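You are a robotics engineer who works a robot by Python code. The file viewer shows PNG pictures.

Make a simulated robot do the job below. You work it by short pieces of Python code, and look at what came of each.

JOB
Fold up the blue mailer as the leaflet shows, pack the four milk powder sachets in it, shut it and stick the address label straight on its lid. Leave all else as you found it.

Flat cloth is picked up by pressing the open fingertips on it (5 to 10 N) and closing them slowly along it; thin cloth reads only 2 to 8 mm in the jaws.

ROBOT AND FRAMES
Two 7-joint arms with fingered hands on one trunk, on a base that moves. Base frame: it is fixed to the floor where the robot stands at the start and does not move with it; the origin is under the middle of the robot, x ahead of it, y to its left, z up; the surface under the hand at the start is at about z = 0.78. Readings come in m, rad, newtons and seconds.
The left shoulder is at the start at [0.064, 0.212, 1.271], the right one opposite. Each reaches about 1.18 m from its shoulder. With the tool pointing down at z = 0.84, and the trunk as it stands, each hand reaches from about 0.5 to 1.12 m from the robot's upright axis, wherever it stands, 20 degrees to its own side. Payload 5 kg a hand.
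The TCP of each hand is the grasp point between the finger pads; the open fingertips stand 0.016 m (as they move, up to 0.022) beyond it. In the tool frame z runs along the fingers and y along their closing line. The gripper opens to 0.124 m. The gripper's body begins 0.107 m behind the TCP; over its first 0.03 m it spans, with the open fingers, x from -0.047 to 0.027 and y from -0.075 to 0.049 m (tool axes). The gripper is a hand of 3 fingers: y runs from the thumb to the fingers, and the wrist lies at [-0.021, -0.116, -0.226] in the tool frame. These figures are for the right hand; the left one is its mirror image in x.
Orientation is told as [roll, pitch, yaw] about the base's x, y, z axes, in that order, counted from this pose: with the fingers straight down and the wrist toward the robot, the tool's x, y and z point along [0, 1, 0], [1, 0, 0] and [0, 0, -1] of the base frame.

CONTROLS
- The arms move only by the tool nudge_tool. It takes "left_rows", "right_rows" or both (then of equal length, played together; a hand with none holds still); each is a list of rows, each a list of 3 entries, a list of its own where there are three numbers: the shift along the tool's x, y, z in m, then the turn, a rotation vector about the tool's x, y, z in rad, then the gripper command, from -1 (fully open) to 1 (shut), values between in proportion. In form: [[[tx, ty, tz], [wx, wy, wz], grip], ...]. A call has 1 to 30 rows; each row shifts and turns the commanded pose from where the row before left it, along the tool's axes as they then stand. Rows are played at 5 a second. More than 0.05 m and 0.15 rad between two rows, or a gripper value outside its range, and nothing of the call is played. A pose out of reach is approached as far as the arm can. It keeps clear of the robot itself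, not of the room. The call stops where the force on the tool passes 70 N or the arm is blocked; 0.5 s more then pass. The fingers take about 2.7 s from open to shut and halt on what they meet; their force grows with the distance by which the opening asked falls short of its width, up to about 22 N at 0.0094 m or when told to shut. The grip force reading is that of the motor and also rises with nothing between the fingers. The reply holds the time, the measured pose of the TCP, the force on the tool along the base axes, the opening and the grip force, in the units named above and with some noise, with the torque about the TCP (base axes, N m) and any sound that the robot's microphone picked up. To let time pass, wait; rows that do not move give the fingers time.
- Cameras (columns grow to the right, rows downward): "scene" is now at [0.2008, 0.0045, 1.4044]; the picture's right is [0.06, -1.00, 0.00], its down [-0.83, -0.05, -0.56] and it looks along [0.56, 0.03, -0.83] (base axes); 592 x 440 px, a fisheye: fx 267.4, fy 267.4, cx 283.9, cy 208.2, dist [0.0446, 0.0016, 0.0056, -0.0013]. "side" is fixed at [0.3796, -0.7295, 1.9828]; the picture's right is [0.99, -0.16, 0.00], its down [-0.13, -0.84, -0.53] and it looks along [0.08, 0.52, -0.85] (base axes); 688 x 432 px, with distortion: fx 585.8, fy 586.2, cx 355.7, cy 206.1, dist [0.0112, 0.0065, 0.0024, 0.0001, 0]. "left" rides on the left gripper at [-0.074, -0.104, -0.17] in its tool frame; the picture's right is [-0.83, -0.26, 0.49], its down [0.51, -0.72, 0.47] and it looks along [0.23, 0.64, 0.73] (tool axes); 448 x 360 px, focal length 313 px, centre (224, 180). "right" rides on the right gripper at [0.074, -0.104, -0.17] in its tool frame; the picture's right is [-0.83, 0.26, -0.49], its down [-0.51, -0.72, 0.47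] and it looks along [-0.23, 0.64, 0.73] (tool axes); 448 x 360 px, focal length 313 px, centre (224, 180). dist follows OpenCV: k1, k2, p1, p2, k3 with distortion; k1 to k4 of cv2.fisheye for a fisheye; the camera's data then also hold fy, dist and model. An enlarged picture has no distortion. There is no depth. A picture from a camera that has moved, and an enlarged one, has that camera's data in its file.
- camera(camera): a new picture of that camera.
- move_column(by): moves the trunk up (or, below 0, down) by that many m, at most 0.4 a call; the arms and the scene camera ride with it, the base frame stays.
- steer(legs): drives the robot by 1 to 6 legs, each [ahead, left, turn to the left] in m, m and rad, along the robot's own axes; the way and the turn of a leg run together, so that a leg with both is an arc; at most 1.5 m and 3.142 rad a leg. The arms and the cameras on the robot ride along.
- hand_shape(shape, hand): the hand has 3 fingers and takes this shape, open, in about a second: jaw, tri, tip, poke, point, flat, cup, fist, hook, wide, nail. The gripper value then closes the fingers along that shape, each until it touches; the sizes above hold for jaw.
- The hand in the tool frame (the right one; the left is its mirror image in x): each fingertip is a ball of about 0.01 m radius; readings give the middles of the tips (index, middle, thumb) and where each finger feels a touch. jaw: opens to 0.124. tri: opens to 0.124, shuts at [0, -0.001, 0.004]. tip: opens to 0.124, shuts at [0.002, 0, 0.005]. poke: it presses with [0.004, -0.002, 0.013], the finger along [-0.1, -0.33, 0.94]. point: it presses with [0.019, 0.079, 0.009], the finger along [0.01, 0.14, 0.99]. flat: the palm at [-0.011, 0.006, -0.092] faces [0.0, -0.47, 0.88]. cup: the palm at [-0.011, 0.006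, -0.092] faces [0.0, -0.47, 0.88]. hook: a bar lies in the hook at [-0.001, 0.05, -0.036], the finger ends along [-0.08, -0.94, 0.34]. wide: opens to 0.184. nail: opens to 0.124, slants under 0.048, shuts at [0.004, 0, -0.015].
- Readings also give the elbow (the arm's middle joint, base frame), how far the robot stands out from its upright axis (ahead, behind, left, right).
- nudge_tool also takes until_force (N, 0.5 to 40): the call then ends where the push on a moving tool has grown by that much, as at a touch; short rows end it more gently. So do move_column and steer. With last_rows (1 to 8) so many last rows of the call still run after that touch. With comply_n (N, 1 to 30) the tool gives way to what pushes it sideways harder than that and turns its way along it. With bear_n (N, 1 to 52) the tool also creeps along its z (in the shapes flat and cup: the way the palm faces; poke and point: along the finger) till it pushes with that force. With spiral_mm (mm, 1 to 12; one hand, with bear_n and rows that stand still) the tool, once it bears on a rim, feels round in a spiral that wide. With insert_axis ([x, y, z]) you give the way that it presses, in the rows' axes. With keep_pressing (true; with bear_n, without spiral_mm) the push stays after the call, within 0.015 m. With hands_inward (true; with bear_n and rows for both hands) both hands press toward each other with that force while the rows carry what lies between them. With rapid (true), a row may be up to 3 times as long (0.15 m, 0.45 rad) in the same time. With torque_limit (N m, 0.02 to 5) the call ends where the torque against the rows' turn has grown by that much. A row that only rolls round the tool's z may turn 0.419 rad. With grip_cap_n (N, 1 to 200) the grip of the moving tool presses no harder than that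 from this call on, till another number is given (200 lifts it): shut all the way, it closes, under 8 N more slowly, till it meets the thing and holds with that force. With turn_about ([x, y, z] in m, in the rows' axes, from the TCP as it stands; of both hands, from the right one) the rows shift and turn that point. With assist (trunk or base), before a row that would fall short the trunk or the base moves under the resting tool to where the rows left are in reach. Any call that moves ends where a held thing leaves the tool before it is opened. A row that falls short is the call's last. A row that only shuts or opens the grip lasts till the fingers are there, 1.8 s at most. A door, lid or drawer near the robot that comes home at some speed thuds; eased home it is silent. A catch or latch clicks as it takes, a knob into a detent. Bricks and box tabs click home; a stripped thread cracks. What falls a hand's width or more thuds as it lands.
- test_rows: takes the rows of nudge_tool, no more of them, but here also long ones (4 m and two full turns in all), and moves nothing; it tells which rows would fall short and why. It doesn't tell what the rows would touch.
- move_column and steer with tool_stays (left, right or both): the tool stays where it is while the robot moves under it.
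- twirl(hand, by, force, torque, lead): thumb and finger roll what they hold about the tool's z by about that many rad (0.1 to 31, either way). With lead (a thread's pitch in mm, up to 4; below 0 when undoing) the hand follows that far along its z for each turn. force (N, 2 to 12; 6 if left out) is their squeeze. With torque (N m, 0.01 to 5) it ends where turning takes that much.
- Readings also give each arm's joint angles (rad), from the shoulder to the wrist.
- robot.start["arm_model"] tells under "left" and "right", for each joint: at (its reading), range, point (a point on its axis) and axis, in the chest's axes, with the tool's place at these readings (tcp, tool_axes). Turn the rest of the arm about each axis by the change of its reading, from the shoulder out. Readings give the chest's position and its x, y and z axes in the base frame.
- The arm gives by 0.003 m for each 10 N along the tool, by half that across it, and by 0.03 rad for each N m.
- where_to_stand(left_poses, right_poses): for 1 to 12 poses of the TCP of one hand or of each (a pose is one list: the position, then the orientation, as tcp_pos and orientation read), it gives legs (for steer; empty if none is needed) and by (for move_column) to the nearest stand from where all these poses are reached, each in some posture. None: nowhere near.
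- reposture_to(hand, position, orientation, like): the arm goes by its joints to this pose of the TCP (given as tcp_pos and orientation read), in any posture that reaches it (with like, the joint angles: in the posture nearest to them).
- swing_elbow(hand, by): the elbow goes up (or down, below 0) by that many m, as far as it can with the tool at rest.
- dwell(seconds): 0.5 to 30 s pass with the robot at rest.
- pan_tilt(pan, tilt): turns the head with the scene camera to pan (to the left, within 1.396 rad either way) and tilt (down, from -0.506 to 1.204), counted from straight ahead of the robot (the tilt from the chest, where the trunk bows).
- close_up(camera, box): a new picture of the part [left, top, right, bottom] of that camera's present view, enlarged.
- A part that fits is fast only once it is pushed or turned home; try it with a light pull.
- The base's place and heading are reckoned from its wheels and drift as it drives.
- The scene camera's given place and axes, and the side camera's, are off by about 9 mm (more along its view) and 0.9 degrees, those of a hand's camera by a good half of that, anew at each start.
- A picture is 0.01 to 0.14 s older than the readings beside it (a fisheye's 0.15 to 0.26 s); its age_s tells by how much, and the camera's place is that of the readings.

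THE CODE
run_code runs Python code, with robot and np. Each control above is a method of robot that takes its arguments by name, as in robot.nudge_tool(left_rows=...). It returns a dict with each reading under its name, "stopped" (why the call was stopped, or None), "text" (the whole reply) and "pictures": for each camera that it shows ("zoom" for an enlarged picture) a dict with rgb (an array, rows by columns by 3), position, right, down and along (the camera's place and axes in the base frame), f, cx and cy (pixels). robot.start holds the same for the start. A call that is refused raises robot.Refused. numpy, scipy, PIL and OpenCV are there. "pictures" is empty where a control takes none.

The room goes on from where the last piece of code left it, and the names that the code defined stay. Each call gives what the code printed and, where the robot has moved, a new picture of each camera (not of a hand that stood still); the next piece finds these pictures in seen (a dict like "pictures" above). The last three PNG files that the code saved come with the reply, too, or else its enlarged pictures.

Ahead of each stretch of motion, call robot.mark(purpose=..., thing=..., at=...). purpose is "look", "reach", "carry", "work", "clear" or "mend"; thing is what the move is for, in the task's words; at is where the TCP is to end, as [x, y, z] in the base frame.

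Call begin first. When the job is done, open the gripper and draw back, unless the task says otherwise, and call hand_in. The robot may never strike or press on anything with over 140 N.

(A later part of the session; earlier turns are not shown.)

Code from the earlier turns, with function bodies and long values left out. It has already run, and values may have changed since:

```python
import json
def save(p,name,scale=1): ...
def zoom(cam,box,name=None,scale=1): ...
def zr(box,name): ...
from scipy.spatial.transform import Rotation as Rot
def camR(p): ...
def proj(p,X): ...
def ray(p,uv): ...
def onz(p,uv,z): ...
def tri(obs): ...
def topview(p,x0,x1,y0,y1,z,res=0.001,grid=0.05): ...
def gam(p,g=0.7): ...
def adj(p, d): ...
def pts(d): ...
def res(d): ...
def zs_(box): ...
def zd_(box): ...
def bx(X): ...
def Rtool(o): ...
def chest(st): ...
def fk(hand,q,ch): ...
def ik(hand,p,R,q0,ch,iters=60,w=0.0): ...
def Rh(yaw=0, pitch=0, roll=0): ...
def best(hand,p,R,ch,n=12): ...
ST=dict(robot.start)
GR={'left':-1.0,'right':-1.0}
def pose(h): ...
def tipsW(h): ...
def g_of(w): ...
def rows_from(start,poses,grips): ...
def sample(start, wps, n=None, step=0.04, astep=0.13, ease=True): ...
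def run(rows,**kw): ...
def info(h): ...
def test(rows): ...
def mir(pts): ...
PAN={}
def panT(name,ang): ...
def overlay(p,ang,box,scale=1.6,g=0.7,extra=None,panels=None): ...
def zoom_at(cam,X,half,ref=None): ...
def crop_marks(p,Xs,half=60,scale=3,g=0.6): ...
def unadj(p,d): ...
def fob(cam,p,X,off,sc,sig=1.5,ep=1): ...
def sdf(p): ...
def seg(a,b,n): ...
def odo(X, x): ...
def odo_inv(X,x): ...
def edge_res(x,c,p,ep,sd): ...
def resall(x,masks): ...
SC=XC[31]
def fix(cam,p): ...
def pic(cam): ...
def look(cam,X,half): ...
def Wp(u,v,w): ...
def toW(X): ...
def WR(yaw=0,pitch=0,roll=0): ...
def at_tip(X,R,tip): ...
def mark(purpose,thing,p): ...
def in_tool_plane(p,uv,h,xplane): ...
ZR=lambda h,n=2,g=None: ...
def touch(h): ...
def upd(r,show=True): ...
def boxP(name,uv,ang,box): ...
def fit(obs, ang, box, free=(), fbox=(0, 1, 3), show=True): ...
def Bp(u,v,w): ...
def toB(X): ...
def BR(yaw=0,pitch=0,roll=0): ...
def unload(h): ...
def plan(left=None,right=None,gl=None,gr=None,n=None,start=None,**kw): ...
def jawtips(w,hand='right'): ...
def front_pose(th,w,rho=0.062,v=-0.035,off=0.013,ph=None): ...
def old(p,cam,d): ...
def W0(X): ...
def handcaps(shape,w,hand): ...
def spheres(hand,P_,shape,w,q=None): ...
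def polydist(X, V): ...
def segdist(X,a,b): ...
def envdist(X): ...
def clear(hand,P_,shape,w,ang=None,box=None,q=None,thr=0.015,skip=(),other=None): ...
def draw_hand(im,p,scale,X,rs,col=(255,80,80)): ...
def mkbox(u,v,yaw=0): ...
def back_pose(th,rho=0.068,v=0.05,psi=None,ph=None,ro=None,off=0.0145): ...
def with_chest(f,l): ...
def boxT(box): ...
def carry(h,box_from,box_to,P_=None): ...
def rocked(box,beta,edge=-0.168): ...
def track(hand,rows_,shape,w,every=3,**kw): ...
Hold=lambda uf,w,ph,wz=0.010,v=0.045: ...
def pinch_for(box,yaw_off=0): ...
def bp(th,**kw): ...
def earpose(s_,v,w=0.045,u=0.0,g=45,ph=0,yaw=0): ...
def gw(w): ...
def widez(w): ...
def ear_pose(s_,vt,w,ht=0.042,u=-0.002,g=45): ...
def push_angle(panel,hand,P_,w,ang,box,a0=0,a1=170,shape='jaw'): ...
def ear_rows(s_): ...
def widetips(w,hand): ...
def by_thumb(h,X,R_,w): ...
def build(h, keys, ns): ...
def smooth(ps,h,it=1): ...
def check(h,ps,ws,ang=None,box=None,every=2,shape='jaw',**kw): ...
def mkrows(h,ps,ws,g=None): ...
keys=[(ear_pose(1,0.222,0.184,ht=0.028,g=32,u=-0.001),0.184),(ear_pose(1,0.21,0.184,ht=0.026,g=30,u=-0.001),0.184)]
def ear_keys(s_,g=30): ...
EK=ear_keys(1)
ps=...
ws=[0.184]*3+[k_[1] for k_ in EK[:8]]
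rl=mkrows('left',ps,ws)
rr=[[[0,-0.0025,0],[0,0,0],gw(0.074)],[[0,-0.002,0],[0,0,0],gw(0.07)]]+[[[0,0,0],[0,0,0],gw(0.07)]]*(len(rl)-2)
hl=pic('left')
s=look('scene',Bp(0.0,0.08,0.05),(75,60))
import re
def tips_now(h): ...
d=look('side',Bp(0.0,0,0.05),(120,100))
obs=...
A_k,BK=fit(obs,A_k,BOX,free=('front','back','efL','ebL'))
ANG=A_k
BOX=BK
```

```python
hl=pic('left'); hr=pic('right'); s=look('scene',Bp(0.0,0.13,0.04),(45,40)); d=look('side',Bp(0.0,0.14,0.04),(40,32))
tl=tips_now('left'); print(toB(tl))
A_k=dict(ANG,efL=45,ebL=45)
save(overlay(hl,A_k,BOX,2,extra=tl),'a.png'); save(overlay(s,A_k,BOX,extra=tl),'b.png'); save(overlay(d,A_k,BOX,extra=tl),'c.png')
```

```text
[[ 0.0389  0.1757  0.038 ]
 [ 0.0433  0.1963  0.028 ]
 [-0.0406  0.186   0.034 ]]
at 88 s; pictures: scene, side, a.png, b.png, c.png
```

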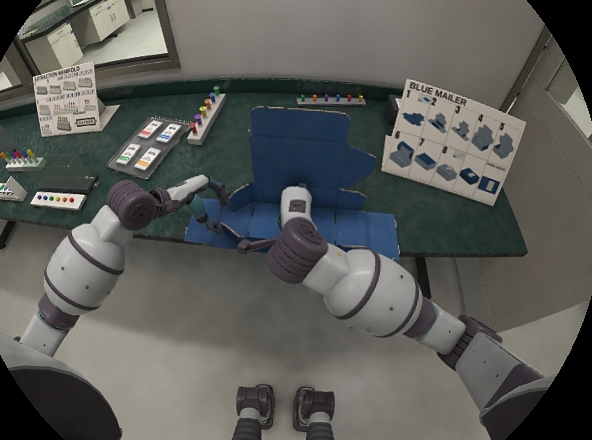

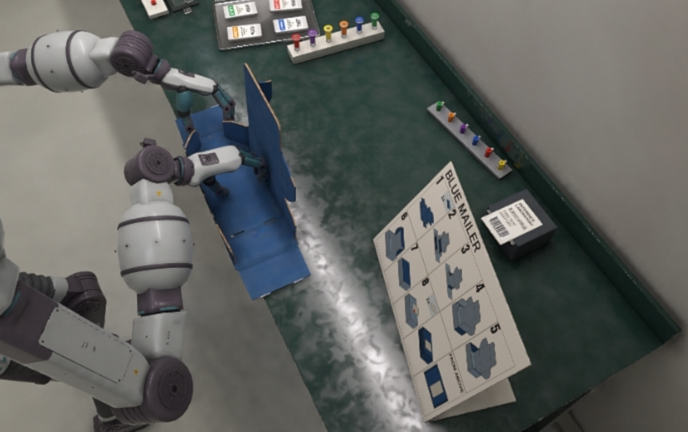

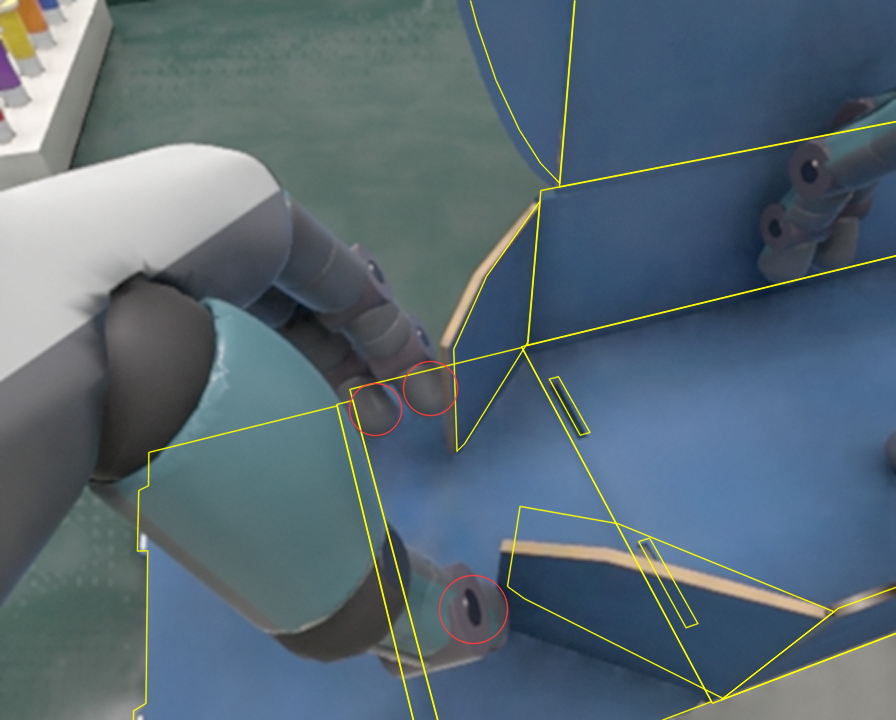

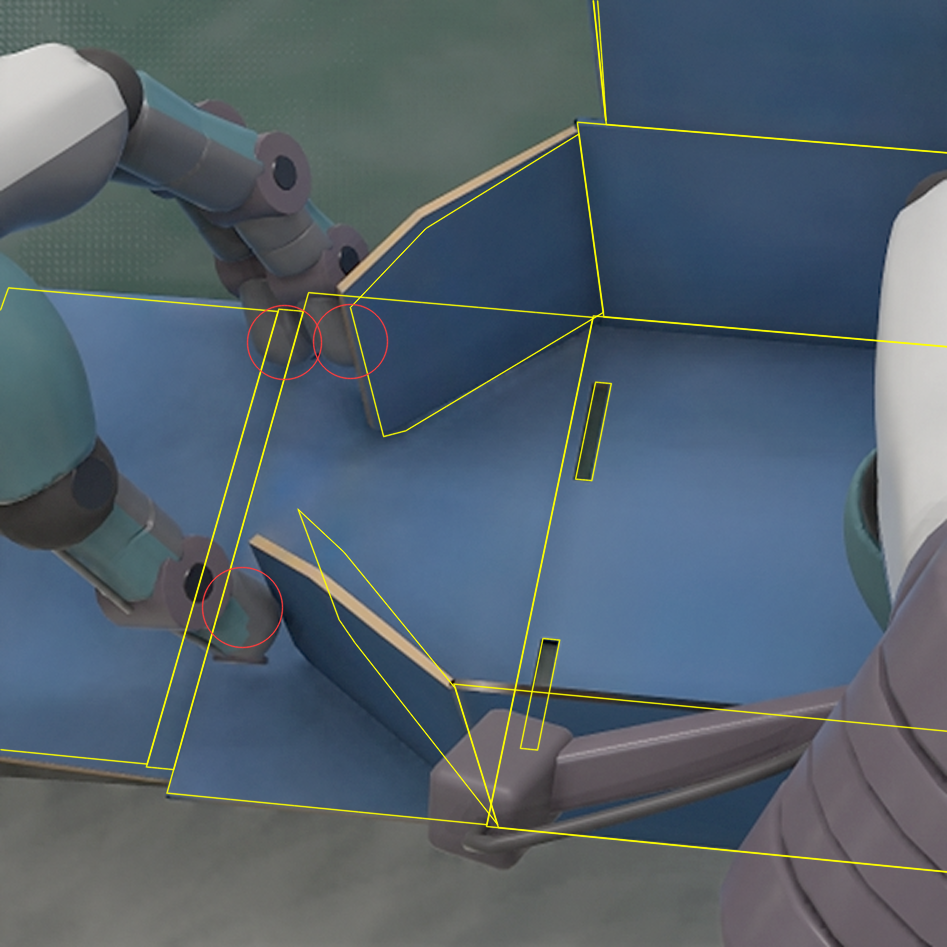

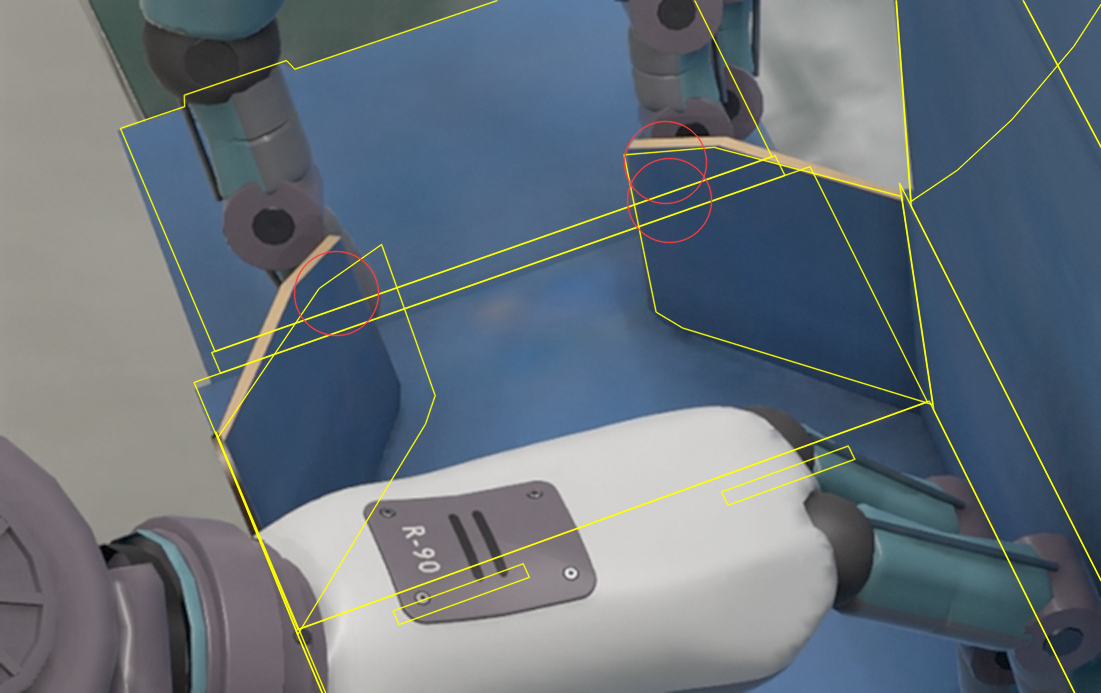

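```python
ANG.update(efL=36,ebL=45)
seq=[(0.176,0.082),(0.168,0.082),(0.159,0.078),(0.150,0.07),(0.141,0.062),(0.132,0.056),(0.123,0.053),(0.114,0.052),(0.106,0.052),(0.099,0.052),(0.095,0.052),(0.095,0.052)]
ps=[ear_pose(1,vt,0.05,ht=0.038,u=-0.001,g=30) for vt,_ in seq]; ws=[w for _,w in seq]
print(toB(pose('left')[0]),toB(ps[0][0]))
oth=spheres('right',pose('right'),'jaw',0.07,ST['right_joint angles'])
print(clear('left',ps[-1],'jaw',0.034,dict(ANG,efL=150,ebL=150),BOX,other=oth),push_angle('efL','left',ps[-1],0.034,ANG,BOX),push_angle('ebL','left',ps[-1],0.034,ANG,BOX))
rl=mkrows('left',ps,ws)
pr,Rr_=pose('right'); dz=Rr_.T@np.array([0,0,-0.0012])
rr=[[[float(x) for x in dz],[0,0,0],gw(0.07)]]*2+[[[0,0,0],[0,0,0],gw(0.07)]]*(len(rl)-2)
mark('work','blue mailer left ears',ps[-1][0])
r=run({'left_rows':rl,'right_rows':rr}); print(toB(tipsW('left')),ST.get('left_touch'))
def show3(A_,B_,c,hand='left',hs=(60,50),hd=(55,45)):
    global hl,s,d
    hl=pic(hand); s=look('scene',c,hs); d=look('side',c,hd)
    save(overlay(hl,A_,B_,2),'a.png'); save(overlay(s,A_,B_),'b.png'); save(overlay(d,A_,B_),'c.png')
show3(dict(ANG,efL=128,ebL=130),BOX,Bp(0,0.1,0.04))
```

```text
[0.0039 0.1868 0.0384] [-0.001   0.178   0.0415]
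['front/th2 13', 'back/mid2 13', 'efL/th2 10', 'ebL/mid2 10'] (np.float64(130.0), np.str_('th1')) (np.float64(131.0), np.str_('idx0'))
  max step 0.011 0.031 12
t=90.9 stopped: None []
  left p [0.203  0.2048 0.8224] o [-30.   -0.3  17.5] F [-0.2, 2.7, 0.6] T [0.01, -0.01, 0.03] w 0.05 gf 5.1 elb [-0.3578, 0.4002, 0.8797] q [0.424, 0.63, -0.335, 2.239, 0.613, -1.115, 0.791]
  right p [0.2469 0.1179 0.8118] o [  0.1 -17.3  15.8] F [1.8, -0.7, 13.7] T [-0.1, 0.47, 0.0] w 0.0692 gf 0.0 elb [0.0669, -0.3712, 0.8619] q [0.763, 0.445, -1.025, 2.208, -0.337, -1.583, 1.115]
[[ 0.0338  0.0871  0.0411]
 [ 0.0337  0.1071  0.0297]
 [-0.0345  0.0963  0.0383]] [[-0.0146, 0.0516, -0.0085], None, [-0.0038, -0.038, 0.0157]]
at 91 s; pictures: scene, left, side, a.png, b.png, c.png
```

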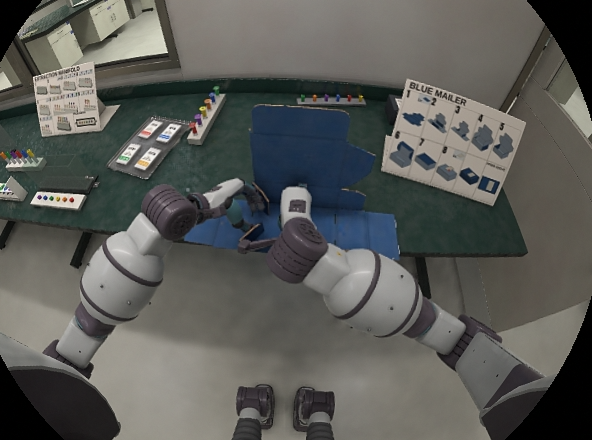

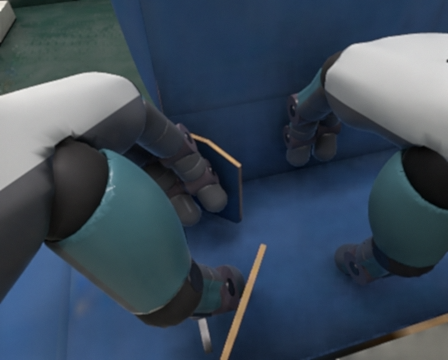

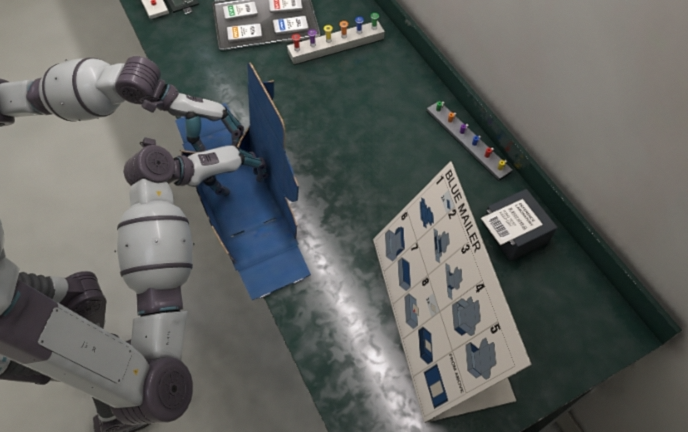

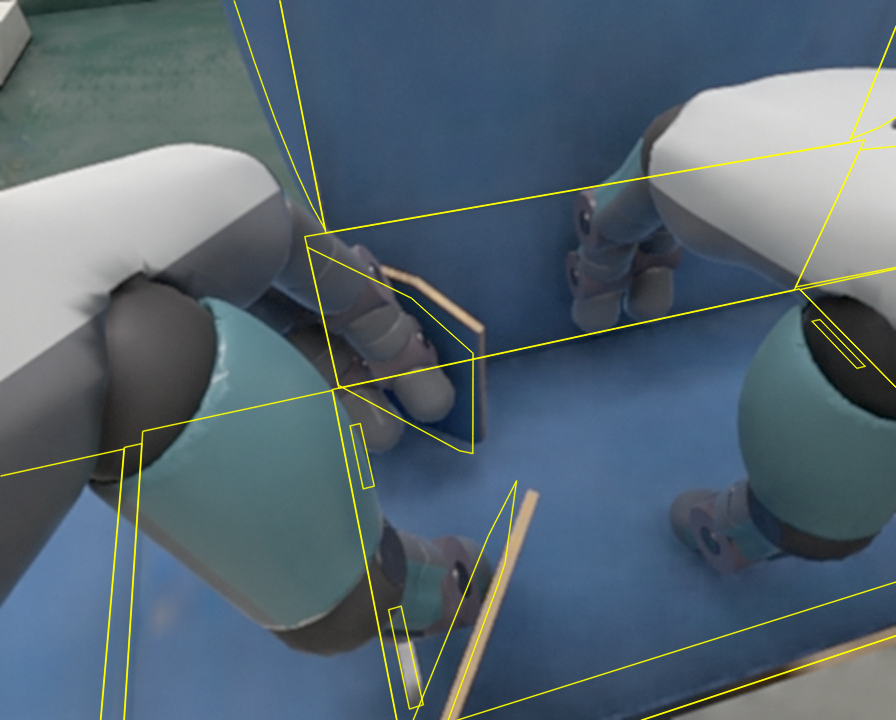

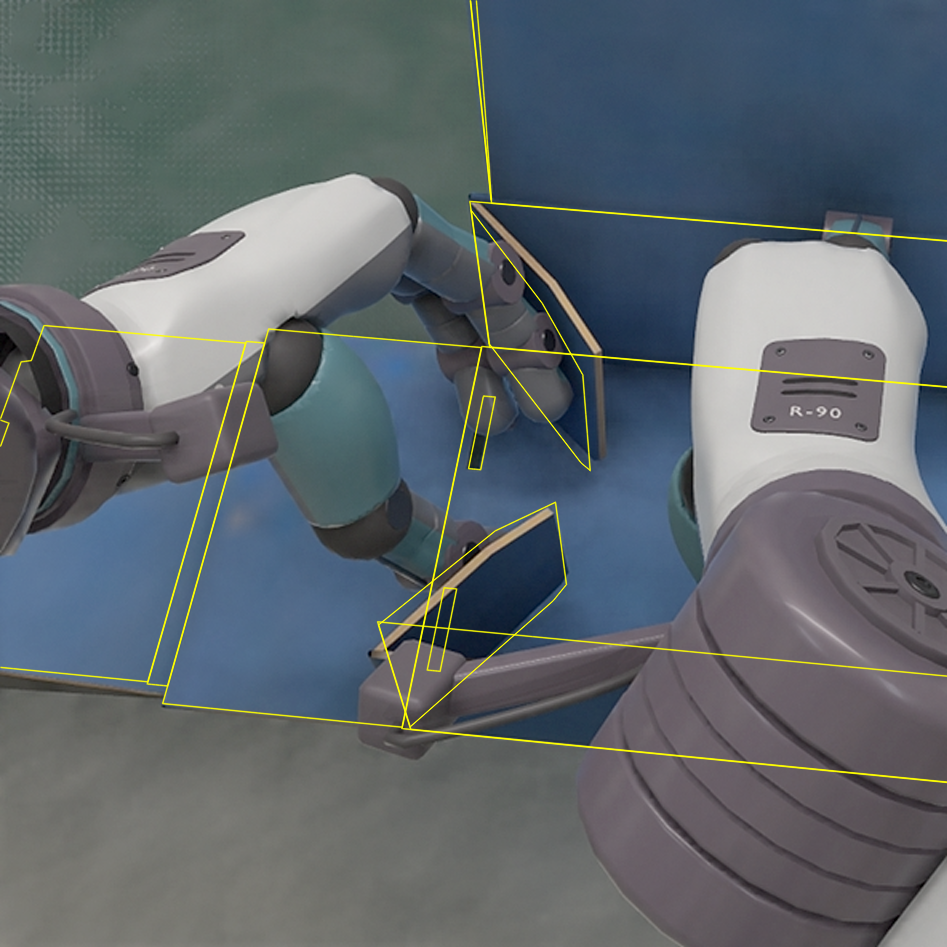

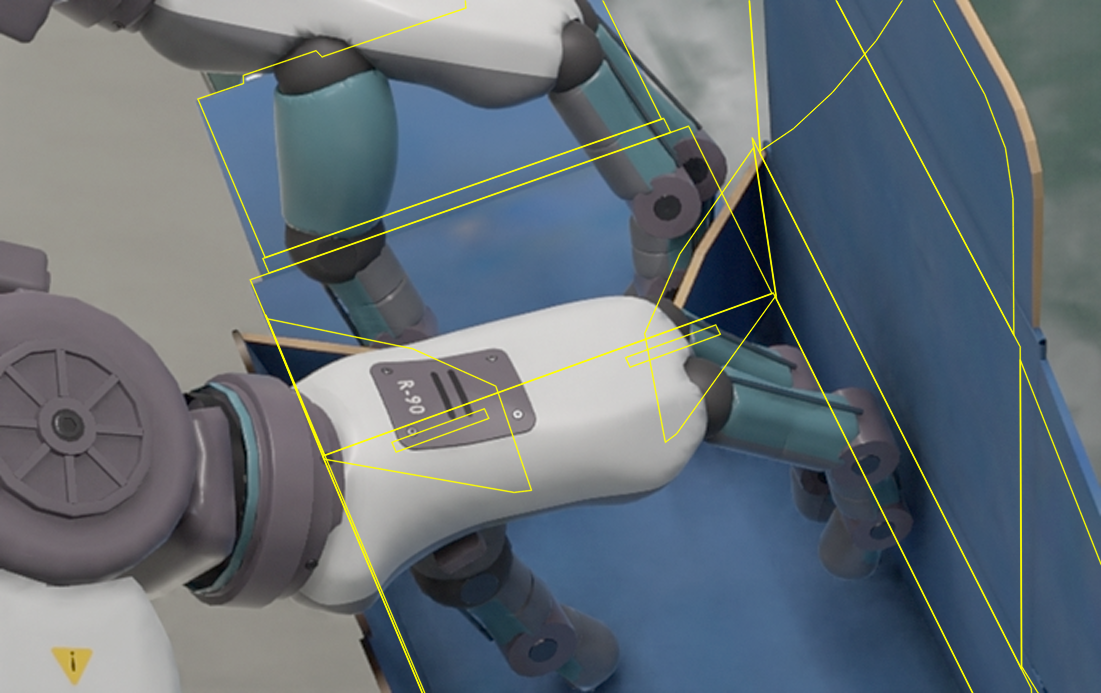

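```python
ANG.update(efL=92,ebL=92,front=85,back=92)
hL,hR='left','right'
keysL=[(ear_pose(1,0.15,0.045,ht=0.042,u=-0.004,g=27),0.045),(by_thumb(hL,Bp(-0.042,0.158,0.105),BR(0,16,-8),0.045),0.045),(by_thumb(hL,Bp(-0.04,0.06,0.105),BR(0,18,0),0.045),0.045),(by_thumb(hL,Bp(-0.028,0.047,0.05),BR(0,18,0),0.05),0.05),(by_thumb(hL,Bp(-0.024,0.045,0.018),BR(0,18,0),0.05),0.05),(by_thumb(hL,Bp(-0.024,0.045,0.0095),BR(0,18,0),0.05),0.05)]
psL,wsL=build(hL,keysL,[5,5,5,3,3,1]); psL=smooth(psL,hL)
pr,Rr_=pose('right')
keysR=[((pr,Rr_),0.069),(by_thumb(hR,Bp(-0.036,-0.002,0.04),BR(0,18,0),0.05),0.045),(by_thumb(hR,Bp(-0.04,-0.03,0.088),BR(0,18,0),0.045),0.045),(by_thumb(hR,Bp(-0.04,-0.21,0.085),BR(0,13,12),0.045),0.06),(ear_pose(-1,0.232,0.184,ht=0.045,g=28,u=0.002),0.184)]
psR,wsR=build(hR,keysR,[4,3,2,6,7]); psR=psR[:4]+smooth(psR,hR)[4:]
wsR[15:]=[0.184]*7
check(hL,psL[4:],wsL[4:],ANG,BOX,every=1); check(hR,psR[4:15],wsR[4:15],ANG,BOX,every=1)
for i in range(4,22,2): 
    c_=[x for x in clear(hL,psL[i],'jaw',0.05,other=spheres(hR,psR[i],'jaw',0.05)) if 'OTHER' in x]
    if c_: print(i,c_)
rows={'left_rows':mkrows(hL,psL,wsL),'right_rows':mkrows(hR,psR,wsR)}
print(robot.test_rows(**rows)['text'])
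```

```text
left 0 e0.000  ['ebL/idx0 10']
   left 1 e0.000  ['ebL/idx0 14']
   left 7 e0.000  ['efL/th0 12']
   left 12 e0.000  ['lid/mid2 14']
   left 13 e0.000  ['front/th2 13', 'lid/mid2 10']
   left 14 e0.000  ['front/th2 8', 'back/mid1 12', 'lid/mid2 7']
   left 15 e0.000  ['base/th0 15', 'front/th2 7', 'back/mid1 9', 'lid/mid2 6']
   left 16 e0.000  ['table/th0 8', 'base/th0 5', 'front/th2 7', 'back/mid1 7', 'lid/mid2 4']
   left 17 e0.000 [ 0.49  0.46 -0.7   2.28 -0.27 -1.31  0.81] ['table/th0 -2', 'base/th0 -5', 'front/th2 6', 'back/mid2 4', 'lid/mid2 4']
   right 0 e0.000  ['table/th0 12', 'base/th0 9', 'front/th2 7', 'back/mid1 3', 'lid/mid2 1']
   right 1 e0.000  ['front/th2 3', 'back/mid1 13', 'lid/mid2 9']
   right 2 e0.000  ['front/th2 4']
   right 3 e0.000  ['front/th1 15']
   right 10 e0.000 [ 0.53  1.04 -0.6   2.46  0.17 -1.17  1.28] []
8 ['OTHER/cam0 35']
  max step 0.02 0.087 22
  max step 0.03 0.051 22
every row is in reach
left fingertips at the last pose, as now bent (base frame): [[0.26, 0.16, 0.809], [0.253, 0.183, 0.81], [0.201, 0.15, 0.792]]
right fingertips at the last pose, as now bent (base frame): [[0.34, -0.077, 0.805], [0.346, -0.096, 0.795], [0.256, -0.111, 0.801]]
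at 91 s; pictures: scene, side
```

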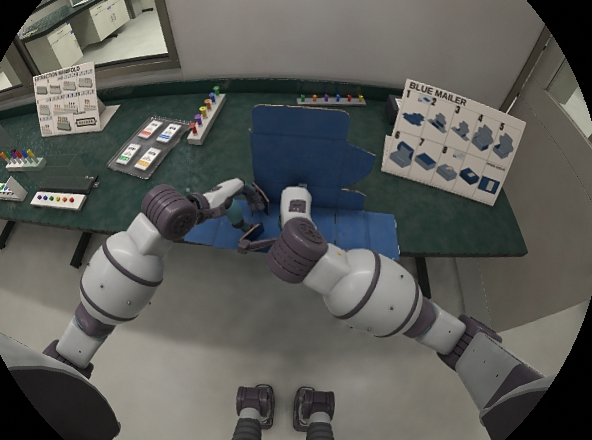

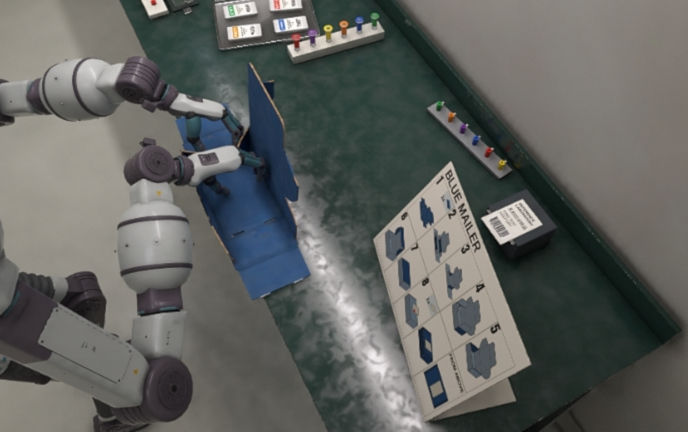

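```python
import inspect
print({k:len(v) for k,v in rows.items()})
print(ANG, BOX)
info('left'); info('right')
```

```text
{'left_rows': 22, 'right_rows': 22}
{'front': 85, 'back': 92, 'efL': 92, 'efR': np.float64(6.520039897640228), 'lid': -3, 'duL': np.float64(-77.82189723156087), 'duR': np.float64(0.16922880980571145), 'ebL': 92, 'ebR': np.float64(1.372526637384582)} [0.2326 0.1127 0.783  0.3046]
  left p [0.203  0.2048 0.8224] o [-30.   -0.3  17.5] F [-0.2, 2.7, 0.6] T [0.01, -0.01, 0.03] w 0.05 gf 5.1 elb [-0.3578, 0.4002, 0.8797] q [0.424, 0.63, -0.335, 2.239, 0.613, -1.115, 0.791]
  right p [0.2469 0.1179 0.8118] o [  0.1 -17.3  15.8] F [1.8, -0.7, 13.7] T [-0.1, 0.47, 0.0] w 0.0692 gf 0.0 elb [0.0669, -0.3712, 0.8619] q [0.763, 0.445, -1.025, 2.208, -0.337, -1.583, 1.115]
at 91 s; pictures: none, as the robot has not moved
```

```python
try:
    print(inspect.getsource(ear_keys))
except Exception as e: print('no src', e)
for r in rows['left_rows']: print(np.round(r[0],3), np.round(r[1],3), round(r[2],2))
print()
for r in rows['right_rows']: print(np.round(r[0],3), np.round(r[1],3), round(r[2],2))
print(ear_keys(-1))
A=look('scene',Bp(0,0,0.04),70); B=look('side',Bp(0,0,0.04),60)
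print(type(A), A.keys() if hasattr(A,'keys') else None)
```

```text
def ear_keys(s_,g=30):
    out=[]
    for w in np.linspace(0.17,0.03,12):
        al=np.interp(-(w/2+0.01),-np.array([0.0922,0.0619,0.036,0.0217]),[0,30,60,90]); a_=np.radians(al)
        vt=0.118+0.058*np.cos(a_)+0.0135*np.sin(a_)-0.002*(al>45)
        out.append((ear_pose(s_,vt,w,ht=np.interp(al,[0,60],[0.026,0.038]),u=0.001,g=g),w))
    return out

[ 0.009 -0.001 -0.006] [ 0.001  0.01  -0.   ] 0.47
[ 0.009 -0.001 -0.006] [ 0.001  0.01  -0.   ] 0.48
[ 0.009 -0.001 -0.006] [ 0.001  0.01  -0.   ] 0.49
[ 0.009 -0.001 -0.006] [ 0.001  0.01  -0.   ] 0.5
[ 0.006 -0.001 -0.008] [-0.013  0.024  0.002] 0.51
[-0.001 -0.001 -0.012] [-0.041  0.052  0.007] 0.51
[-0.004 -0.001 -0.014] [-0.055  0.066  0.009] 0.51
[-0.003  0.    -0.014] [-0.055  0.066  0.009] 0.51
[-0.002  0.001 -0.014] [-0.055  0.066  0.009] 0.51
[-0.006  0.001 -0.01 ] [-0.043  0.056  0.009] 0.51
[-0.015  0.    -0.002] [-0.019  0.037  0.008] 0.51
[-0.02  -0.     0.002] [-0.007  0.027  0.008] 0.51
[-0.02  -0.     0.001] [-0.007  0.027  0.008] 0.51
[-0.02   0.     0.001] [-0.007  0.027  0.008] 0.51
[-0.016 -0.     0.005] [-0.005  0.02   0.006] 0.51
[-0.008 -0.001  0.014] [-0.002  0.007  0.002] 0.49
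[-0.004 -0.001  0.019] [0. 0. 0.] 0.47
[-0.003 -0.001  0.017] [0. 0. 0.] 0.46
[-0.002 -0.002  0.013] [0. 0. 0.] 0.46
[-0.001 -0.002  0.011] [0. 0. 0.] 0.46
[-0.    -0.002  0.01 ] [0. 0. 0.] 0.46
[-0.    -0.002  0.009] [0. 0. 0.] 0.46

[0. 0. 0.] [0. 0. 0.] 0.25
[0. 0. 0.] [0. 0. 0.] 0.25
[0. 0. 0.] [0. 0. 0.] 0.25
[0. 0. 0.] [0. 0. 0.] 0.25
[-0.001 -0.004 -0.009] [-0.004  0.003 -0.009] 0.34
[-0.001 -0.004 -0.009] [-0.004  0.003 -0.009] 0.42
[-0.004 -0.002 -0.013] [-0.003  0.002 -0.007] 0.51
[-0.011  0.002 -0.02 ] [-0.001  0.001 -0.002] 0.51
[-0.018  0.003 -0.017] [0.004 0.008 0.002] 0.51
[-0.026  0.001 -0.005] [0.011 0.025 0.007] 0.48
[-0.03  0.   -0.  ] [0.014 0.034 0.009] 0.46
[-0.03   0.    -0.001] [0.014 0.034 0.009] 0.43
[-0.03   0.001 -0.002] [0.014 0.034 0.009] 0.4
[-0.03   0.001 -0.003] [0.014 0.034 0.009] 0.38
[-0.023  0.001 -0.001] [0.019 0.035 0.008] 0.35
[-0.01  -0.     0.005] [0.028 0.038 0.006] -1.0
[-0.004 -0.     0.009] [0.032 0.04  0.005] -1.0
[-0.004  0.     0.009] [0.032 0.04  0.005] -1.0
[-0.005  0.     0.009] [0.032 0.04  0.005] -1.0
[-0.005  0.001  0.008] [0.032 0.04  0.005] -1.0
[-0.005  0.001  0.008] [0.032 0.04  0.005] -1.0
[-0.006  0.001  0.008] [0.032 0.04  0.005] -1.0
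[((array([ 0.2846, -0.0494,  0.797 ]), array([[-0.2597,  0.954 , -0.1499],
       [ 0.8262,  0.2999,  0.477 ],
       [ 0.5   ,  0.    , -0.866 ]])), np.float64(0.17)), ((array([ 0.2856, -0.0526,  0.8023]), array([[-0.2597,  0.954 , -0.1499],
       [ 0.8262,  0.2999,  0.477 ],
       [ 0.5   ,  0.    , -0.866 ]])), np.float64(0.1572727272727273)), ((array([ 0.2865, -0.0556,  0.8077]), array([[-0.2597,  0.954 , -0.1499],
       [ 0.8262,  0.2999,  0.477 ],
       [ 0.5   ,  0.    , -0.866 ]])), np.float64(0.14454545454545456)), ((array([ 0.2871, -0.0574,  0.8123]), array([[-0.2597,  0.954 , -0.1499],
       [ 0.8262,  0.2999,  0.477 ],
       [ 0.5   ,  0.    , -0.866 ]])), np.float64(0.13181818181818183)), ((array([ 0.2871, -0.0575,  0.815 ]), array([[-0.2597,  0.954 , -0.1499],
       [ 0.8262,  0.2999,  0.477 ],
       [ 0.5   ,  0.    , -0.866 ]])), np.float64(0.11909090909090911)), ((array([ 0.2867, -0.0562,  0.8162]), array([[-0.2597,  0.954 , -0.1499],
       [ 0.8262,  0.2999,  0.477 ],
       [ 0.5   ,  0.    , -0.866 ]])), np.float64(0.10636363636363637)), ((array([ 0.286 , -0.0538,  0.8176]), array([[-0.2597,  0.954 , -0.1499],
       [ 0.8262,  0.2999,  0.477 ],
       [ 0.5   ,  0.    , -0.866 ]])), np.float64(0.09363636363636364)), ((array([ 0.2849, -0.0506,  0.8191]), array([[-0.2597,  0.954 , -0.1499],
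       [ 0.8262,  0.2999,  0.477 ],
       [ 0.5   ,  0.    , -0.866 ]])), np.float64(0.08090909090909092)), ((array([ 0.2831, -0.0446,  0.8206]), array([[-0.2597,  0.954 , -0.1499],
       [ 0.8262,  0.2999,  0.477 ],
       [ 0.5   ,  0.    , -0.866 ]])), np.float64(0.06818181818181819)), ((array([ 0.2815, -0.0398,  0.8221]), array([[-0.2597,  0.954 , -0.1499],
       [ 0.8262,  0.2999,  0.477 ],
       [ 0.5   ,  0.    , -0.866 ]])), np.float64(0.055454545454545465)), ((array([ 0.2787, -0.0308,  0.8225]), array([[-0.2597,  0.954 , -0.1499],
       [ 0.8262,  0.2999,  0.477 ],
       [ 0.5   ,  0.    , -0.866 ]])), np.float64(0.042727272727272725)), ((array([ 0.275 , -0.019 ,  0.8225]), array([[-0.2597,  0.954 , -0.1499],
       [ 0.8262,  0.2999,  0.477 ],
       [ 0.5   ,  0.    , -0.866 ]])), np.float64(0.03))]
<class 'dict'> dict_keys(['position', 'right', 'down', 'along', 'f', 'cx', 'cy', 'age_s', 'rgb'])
at 91 s; pictures: 288_zoom.png, 290_zoom.png
```

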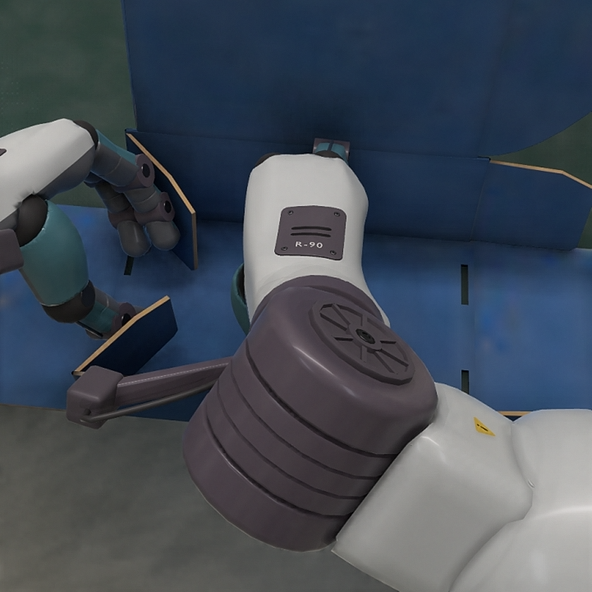

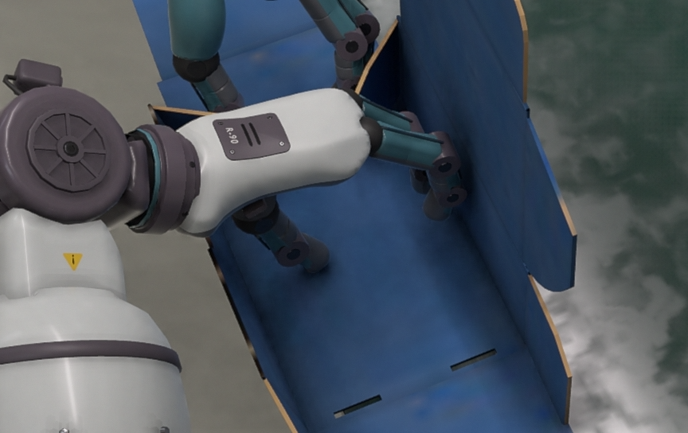

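```python
def endpose(h,rs,start=None):
    p,R=start or pose(h)
    for t_,r_,g_ in rs:
        p=p+R@np.array(t_); R=R@Rot.from_rotvec(r_).as_matrix()
    return p,R
pl,Rl=endpose('left',rows['left_rows']); pr,Rr=endpose('right',rows['right_rows'],unload('right'))
print(toB(pl+Rl@widetips(0.05,'left')[2]), toB(pr))
mark('reach','blue mailer: right ears (left hand holds the base)',pr)
r=run(rows)
print(toB(tipsW('left')),toB(tipsW('right')))
```

```text
[-0.024   0.045   0.0095] [ 0.0024 -0.2234  0.0254]
t=96.2 stopped: None []
  left p [0.2254 0.1571 0.8098] o [ -0.3 -17.4  17.3] F [-3.6, -1.1, 12.7] T [-0.22, 0.48, -0.04] w 0.0478 gf 0.0 elb [-0.309, 0.3361, 0.8387] q [0.49, 0.463, -0.691, 2.288, -0.253, -1.328, 0.799]
  right p [ 0.3002 -0.1009  0.8056] o [27.8 -0.8 17.5] F [0.8, 0.4, 0.7] T [0.0, 0.0, -0.03] w 0.1729 gf 0.1 elb [0.0435, -0.6488, 1.0697] q [0.511, 1.164, -0.621, 2.236, 0.55, -0.723, 1.251]
[[ 0.0405  0.0353  0.034 ]
 [ 0.0413  0.0602  0.0351]
 [-0.025   0.0444  0.0157]] [[ 0.0964 -0.2224  0.0429]
 [ 0.0967 -0.2438  0.0298]
 [-0.0972 -0.2307  0.0355]]
at 96 s; pictures: scene, right, left, side
```

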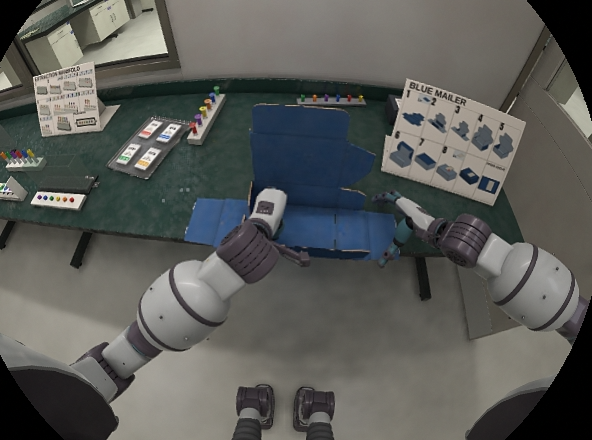

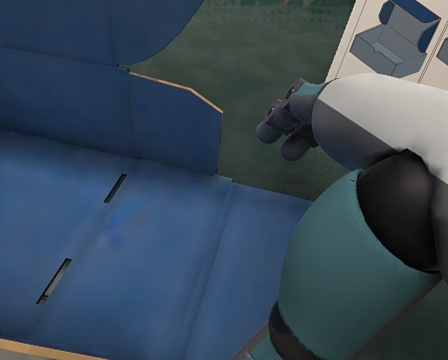

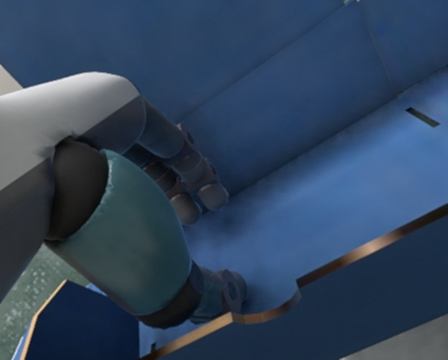

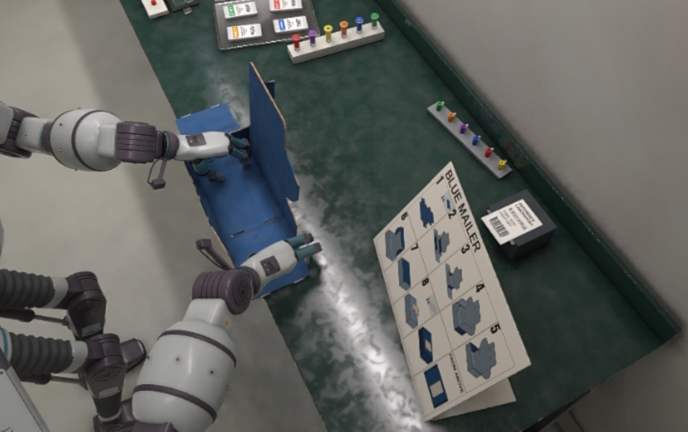

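```python
hr=pic('right'); s=look('scene',Bp(0,-0.02,0.04),(90,65)); d=look('side',Bp(0,0,0.04),(110,85))
save(overlay(hr,ANG,BOX,2),'a.png'); save(overlay(s,ANG,BOX),'b.png'); save(overlay(d,ANG,BOX),'c.png')
print(touch('left'),touch('right'))
```

```text
[None, None, array([-0.1366,  0.0404,  0.0028])] None
at 97 s; pictures: a.png, b.png, c.png
```

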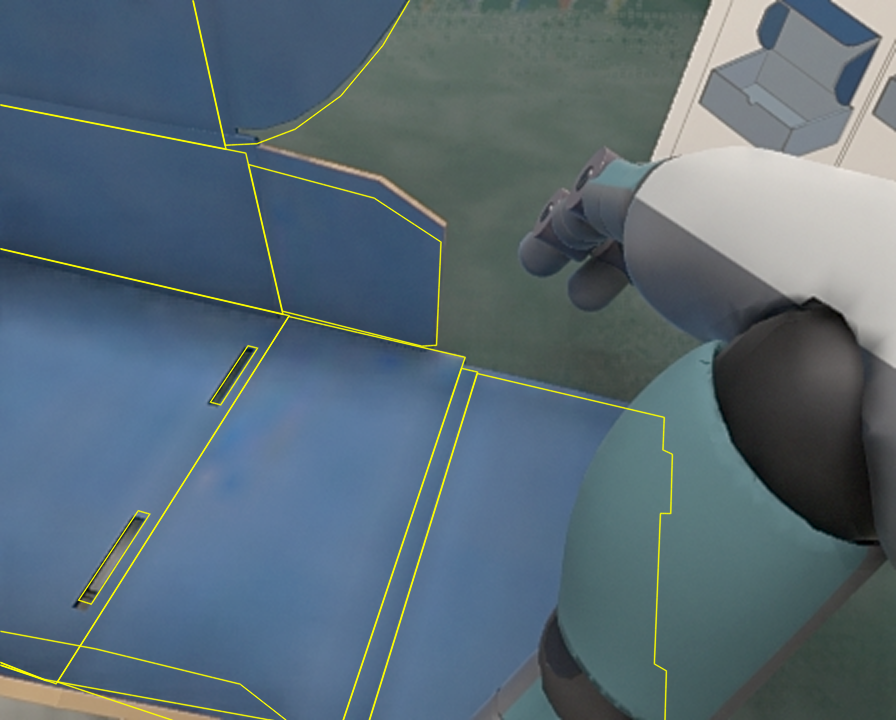

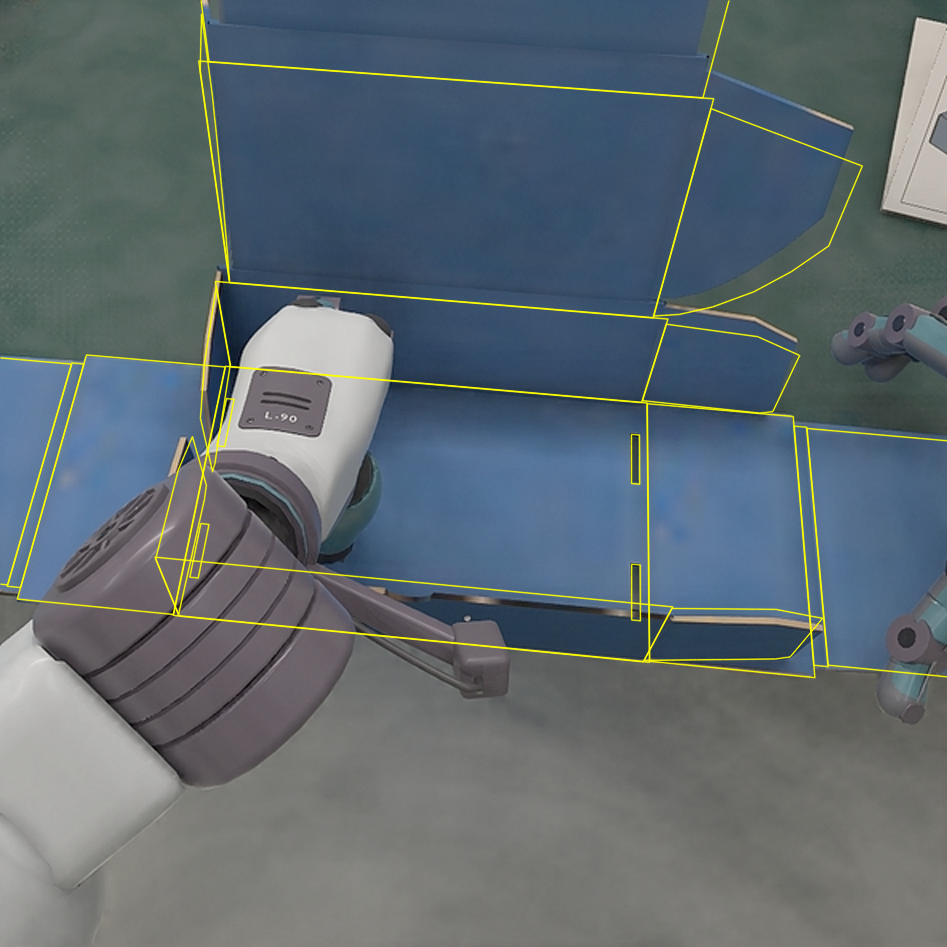

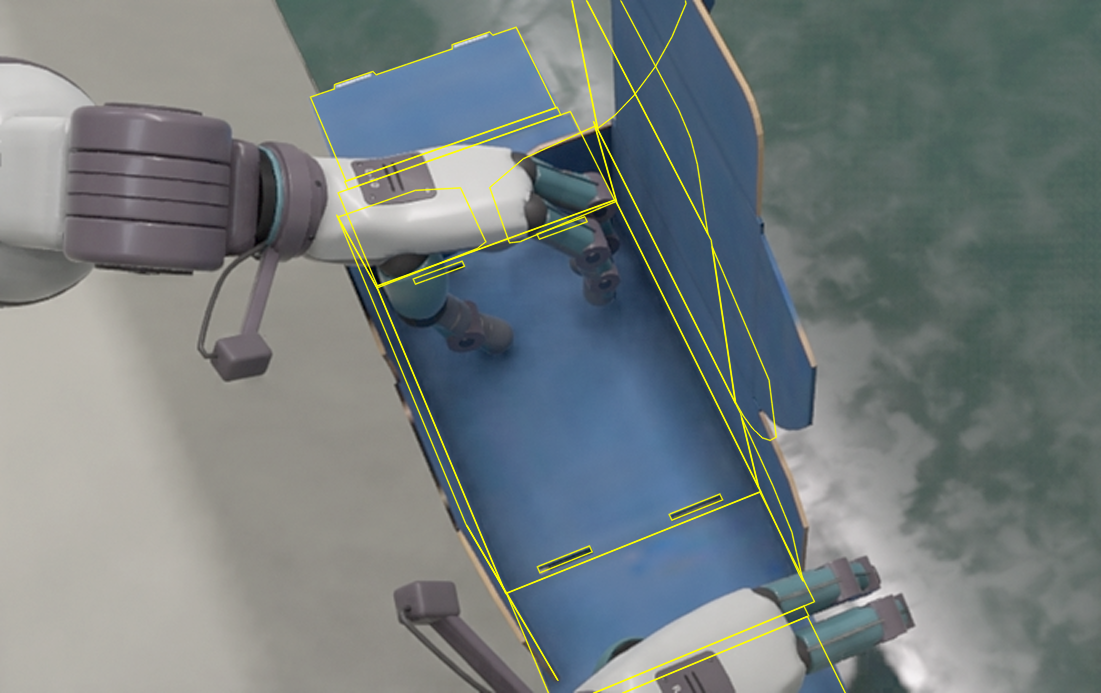

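```python
def V(n,i): return tuple(np.array(PAN[n][3][i])/SC)
obs=[(s,1.6,'back',V('back',2),(669,302)),(s,1.6,'lid',V('lid',2),(709,56)),(s,1.6,'ebR',V('ebR',4),(757,317)),(s,1.6,'ebR',V('ebR',3),(797,341)),
     (s,1.6,'efR',V('efR',3),(821,626)),(s,1.6,'efR',V('efR',4),(781,622)),(s,1.6,'efR',V('efR',5),(672,619)),
     (hr,2,'ebR',V('ebR',4),(383,178)),(hr,2,'ebR',V('ebR',3),(447,224)),(hr,2,'ebR',V('ebR',5),(258,147)),
     (s,1.6,'duR',V('duR',6),(853,128)),(s,1.6,'outR',V('outR',2),(795,417)),(s,1.6,'outR',V('outR',1),(815,677)),(d,1.6,'inL',V('inL',1),(311,96)),(d,1.6,'inL',V('inL',10),(517,28))]
A2,B2=fit(obs,ANG,BOX,free=('front','back','lid','efR','ebR','duR'))
save(overlay(hr,A2,B2,2),'a.png'); save(overlay(s,A2,B2),'b.png'); save(overlay(d,A2,B2),'c.png')
```

```text
res [[-2, 0], [0, 0], [-2, 2], [0, -2], [2, 1], [-5, -2], [-1, 1], [1, 2], [1, 1], [3, 3], [2, 0], [-3, -1], [-1, 0], [-1, 1], [-1, -1]]
box W [-0.113  -0.0002  0.002 ] yaw -2.6 [] {'front': 80.7, 'back': 84.1, 'efL': 92.0, 'efR': 6.3, 'lid': -1.6, 'duL': -77.8, 'duR': -0.0, 'ebL': 92.0, 'ebR': -0.3}
at 97 s; pictures: a.png, b.png, c.png
```

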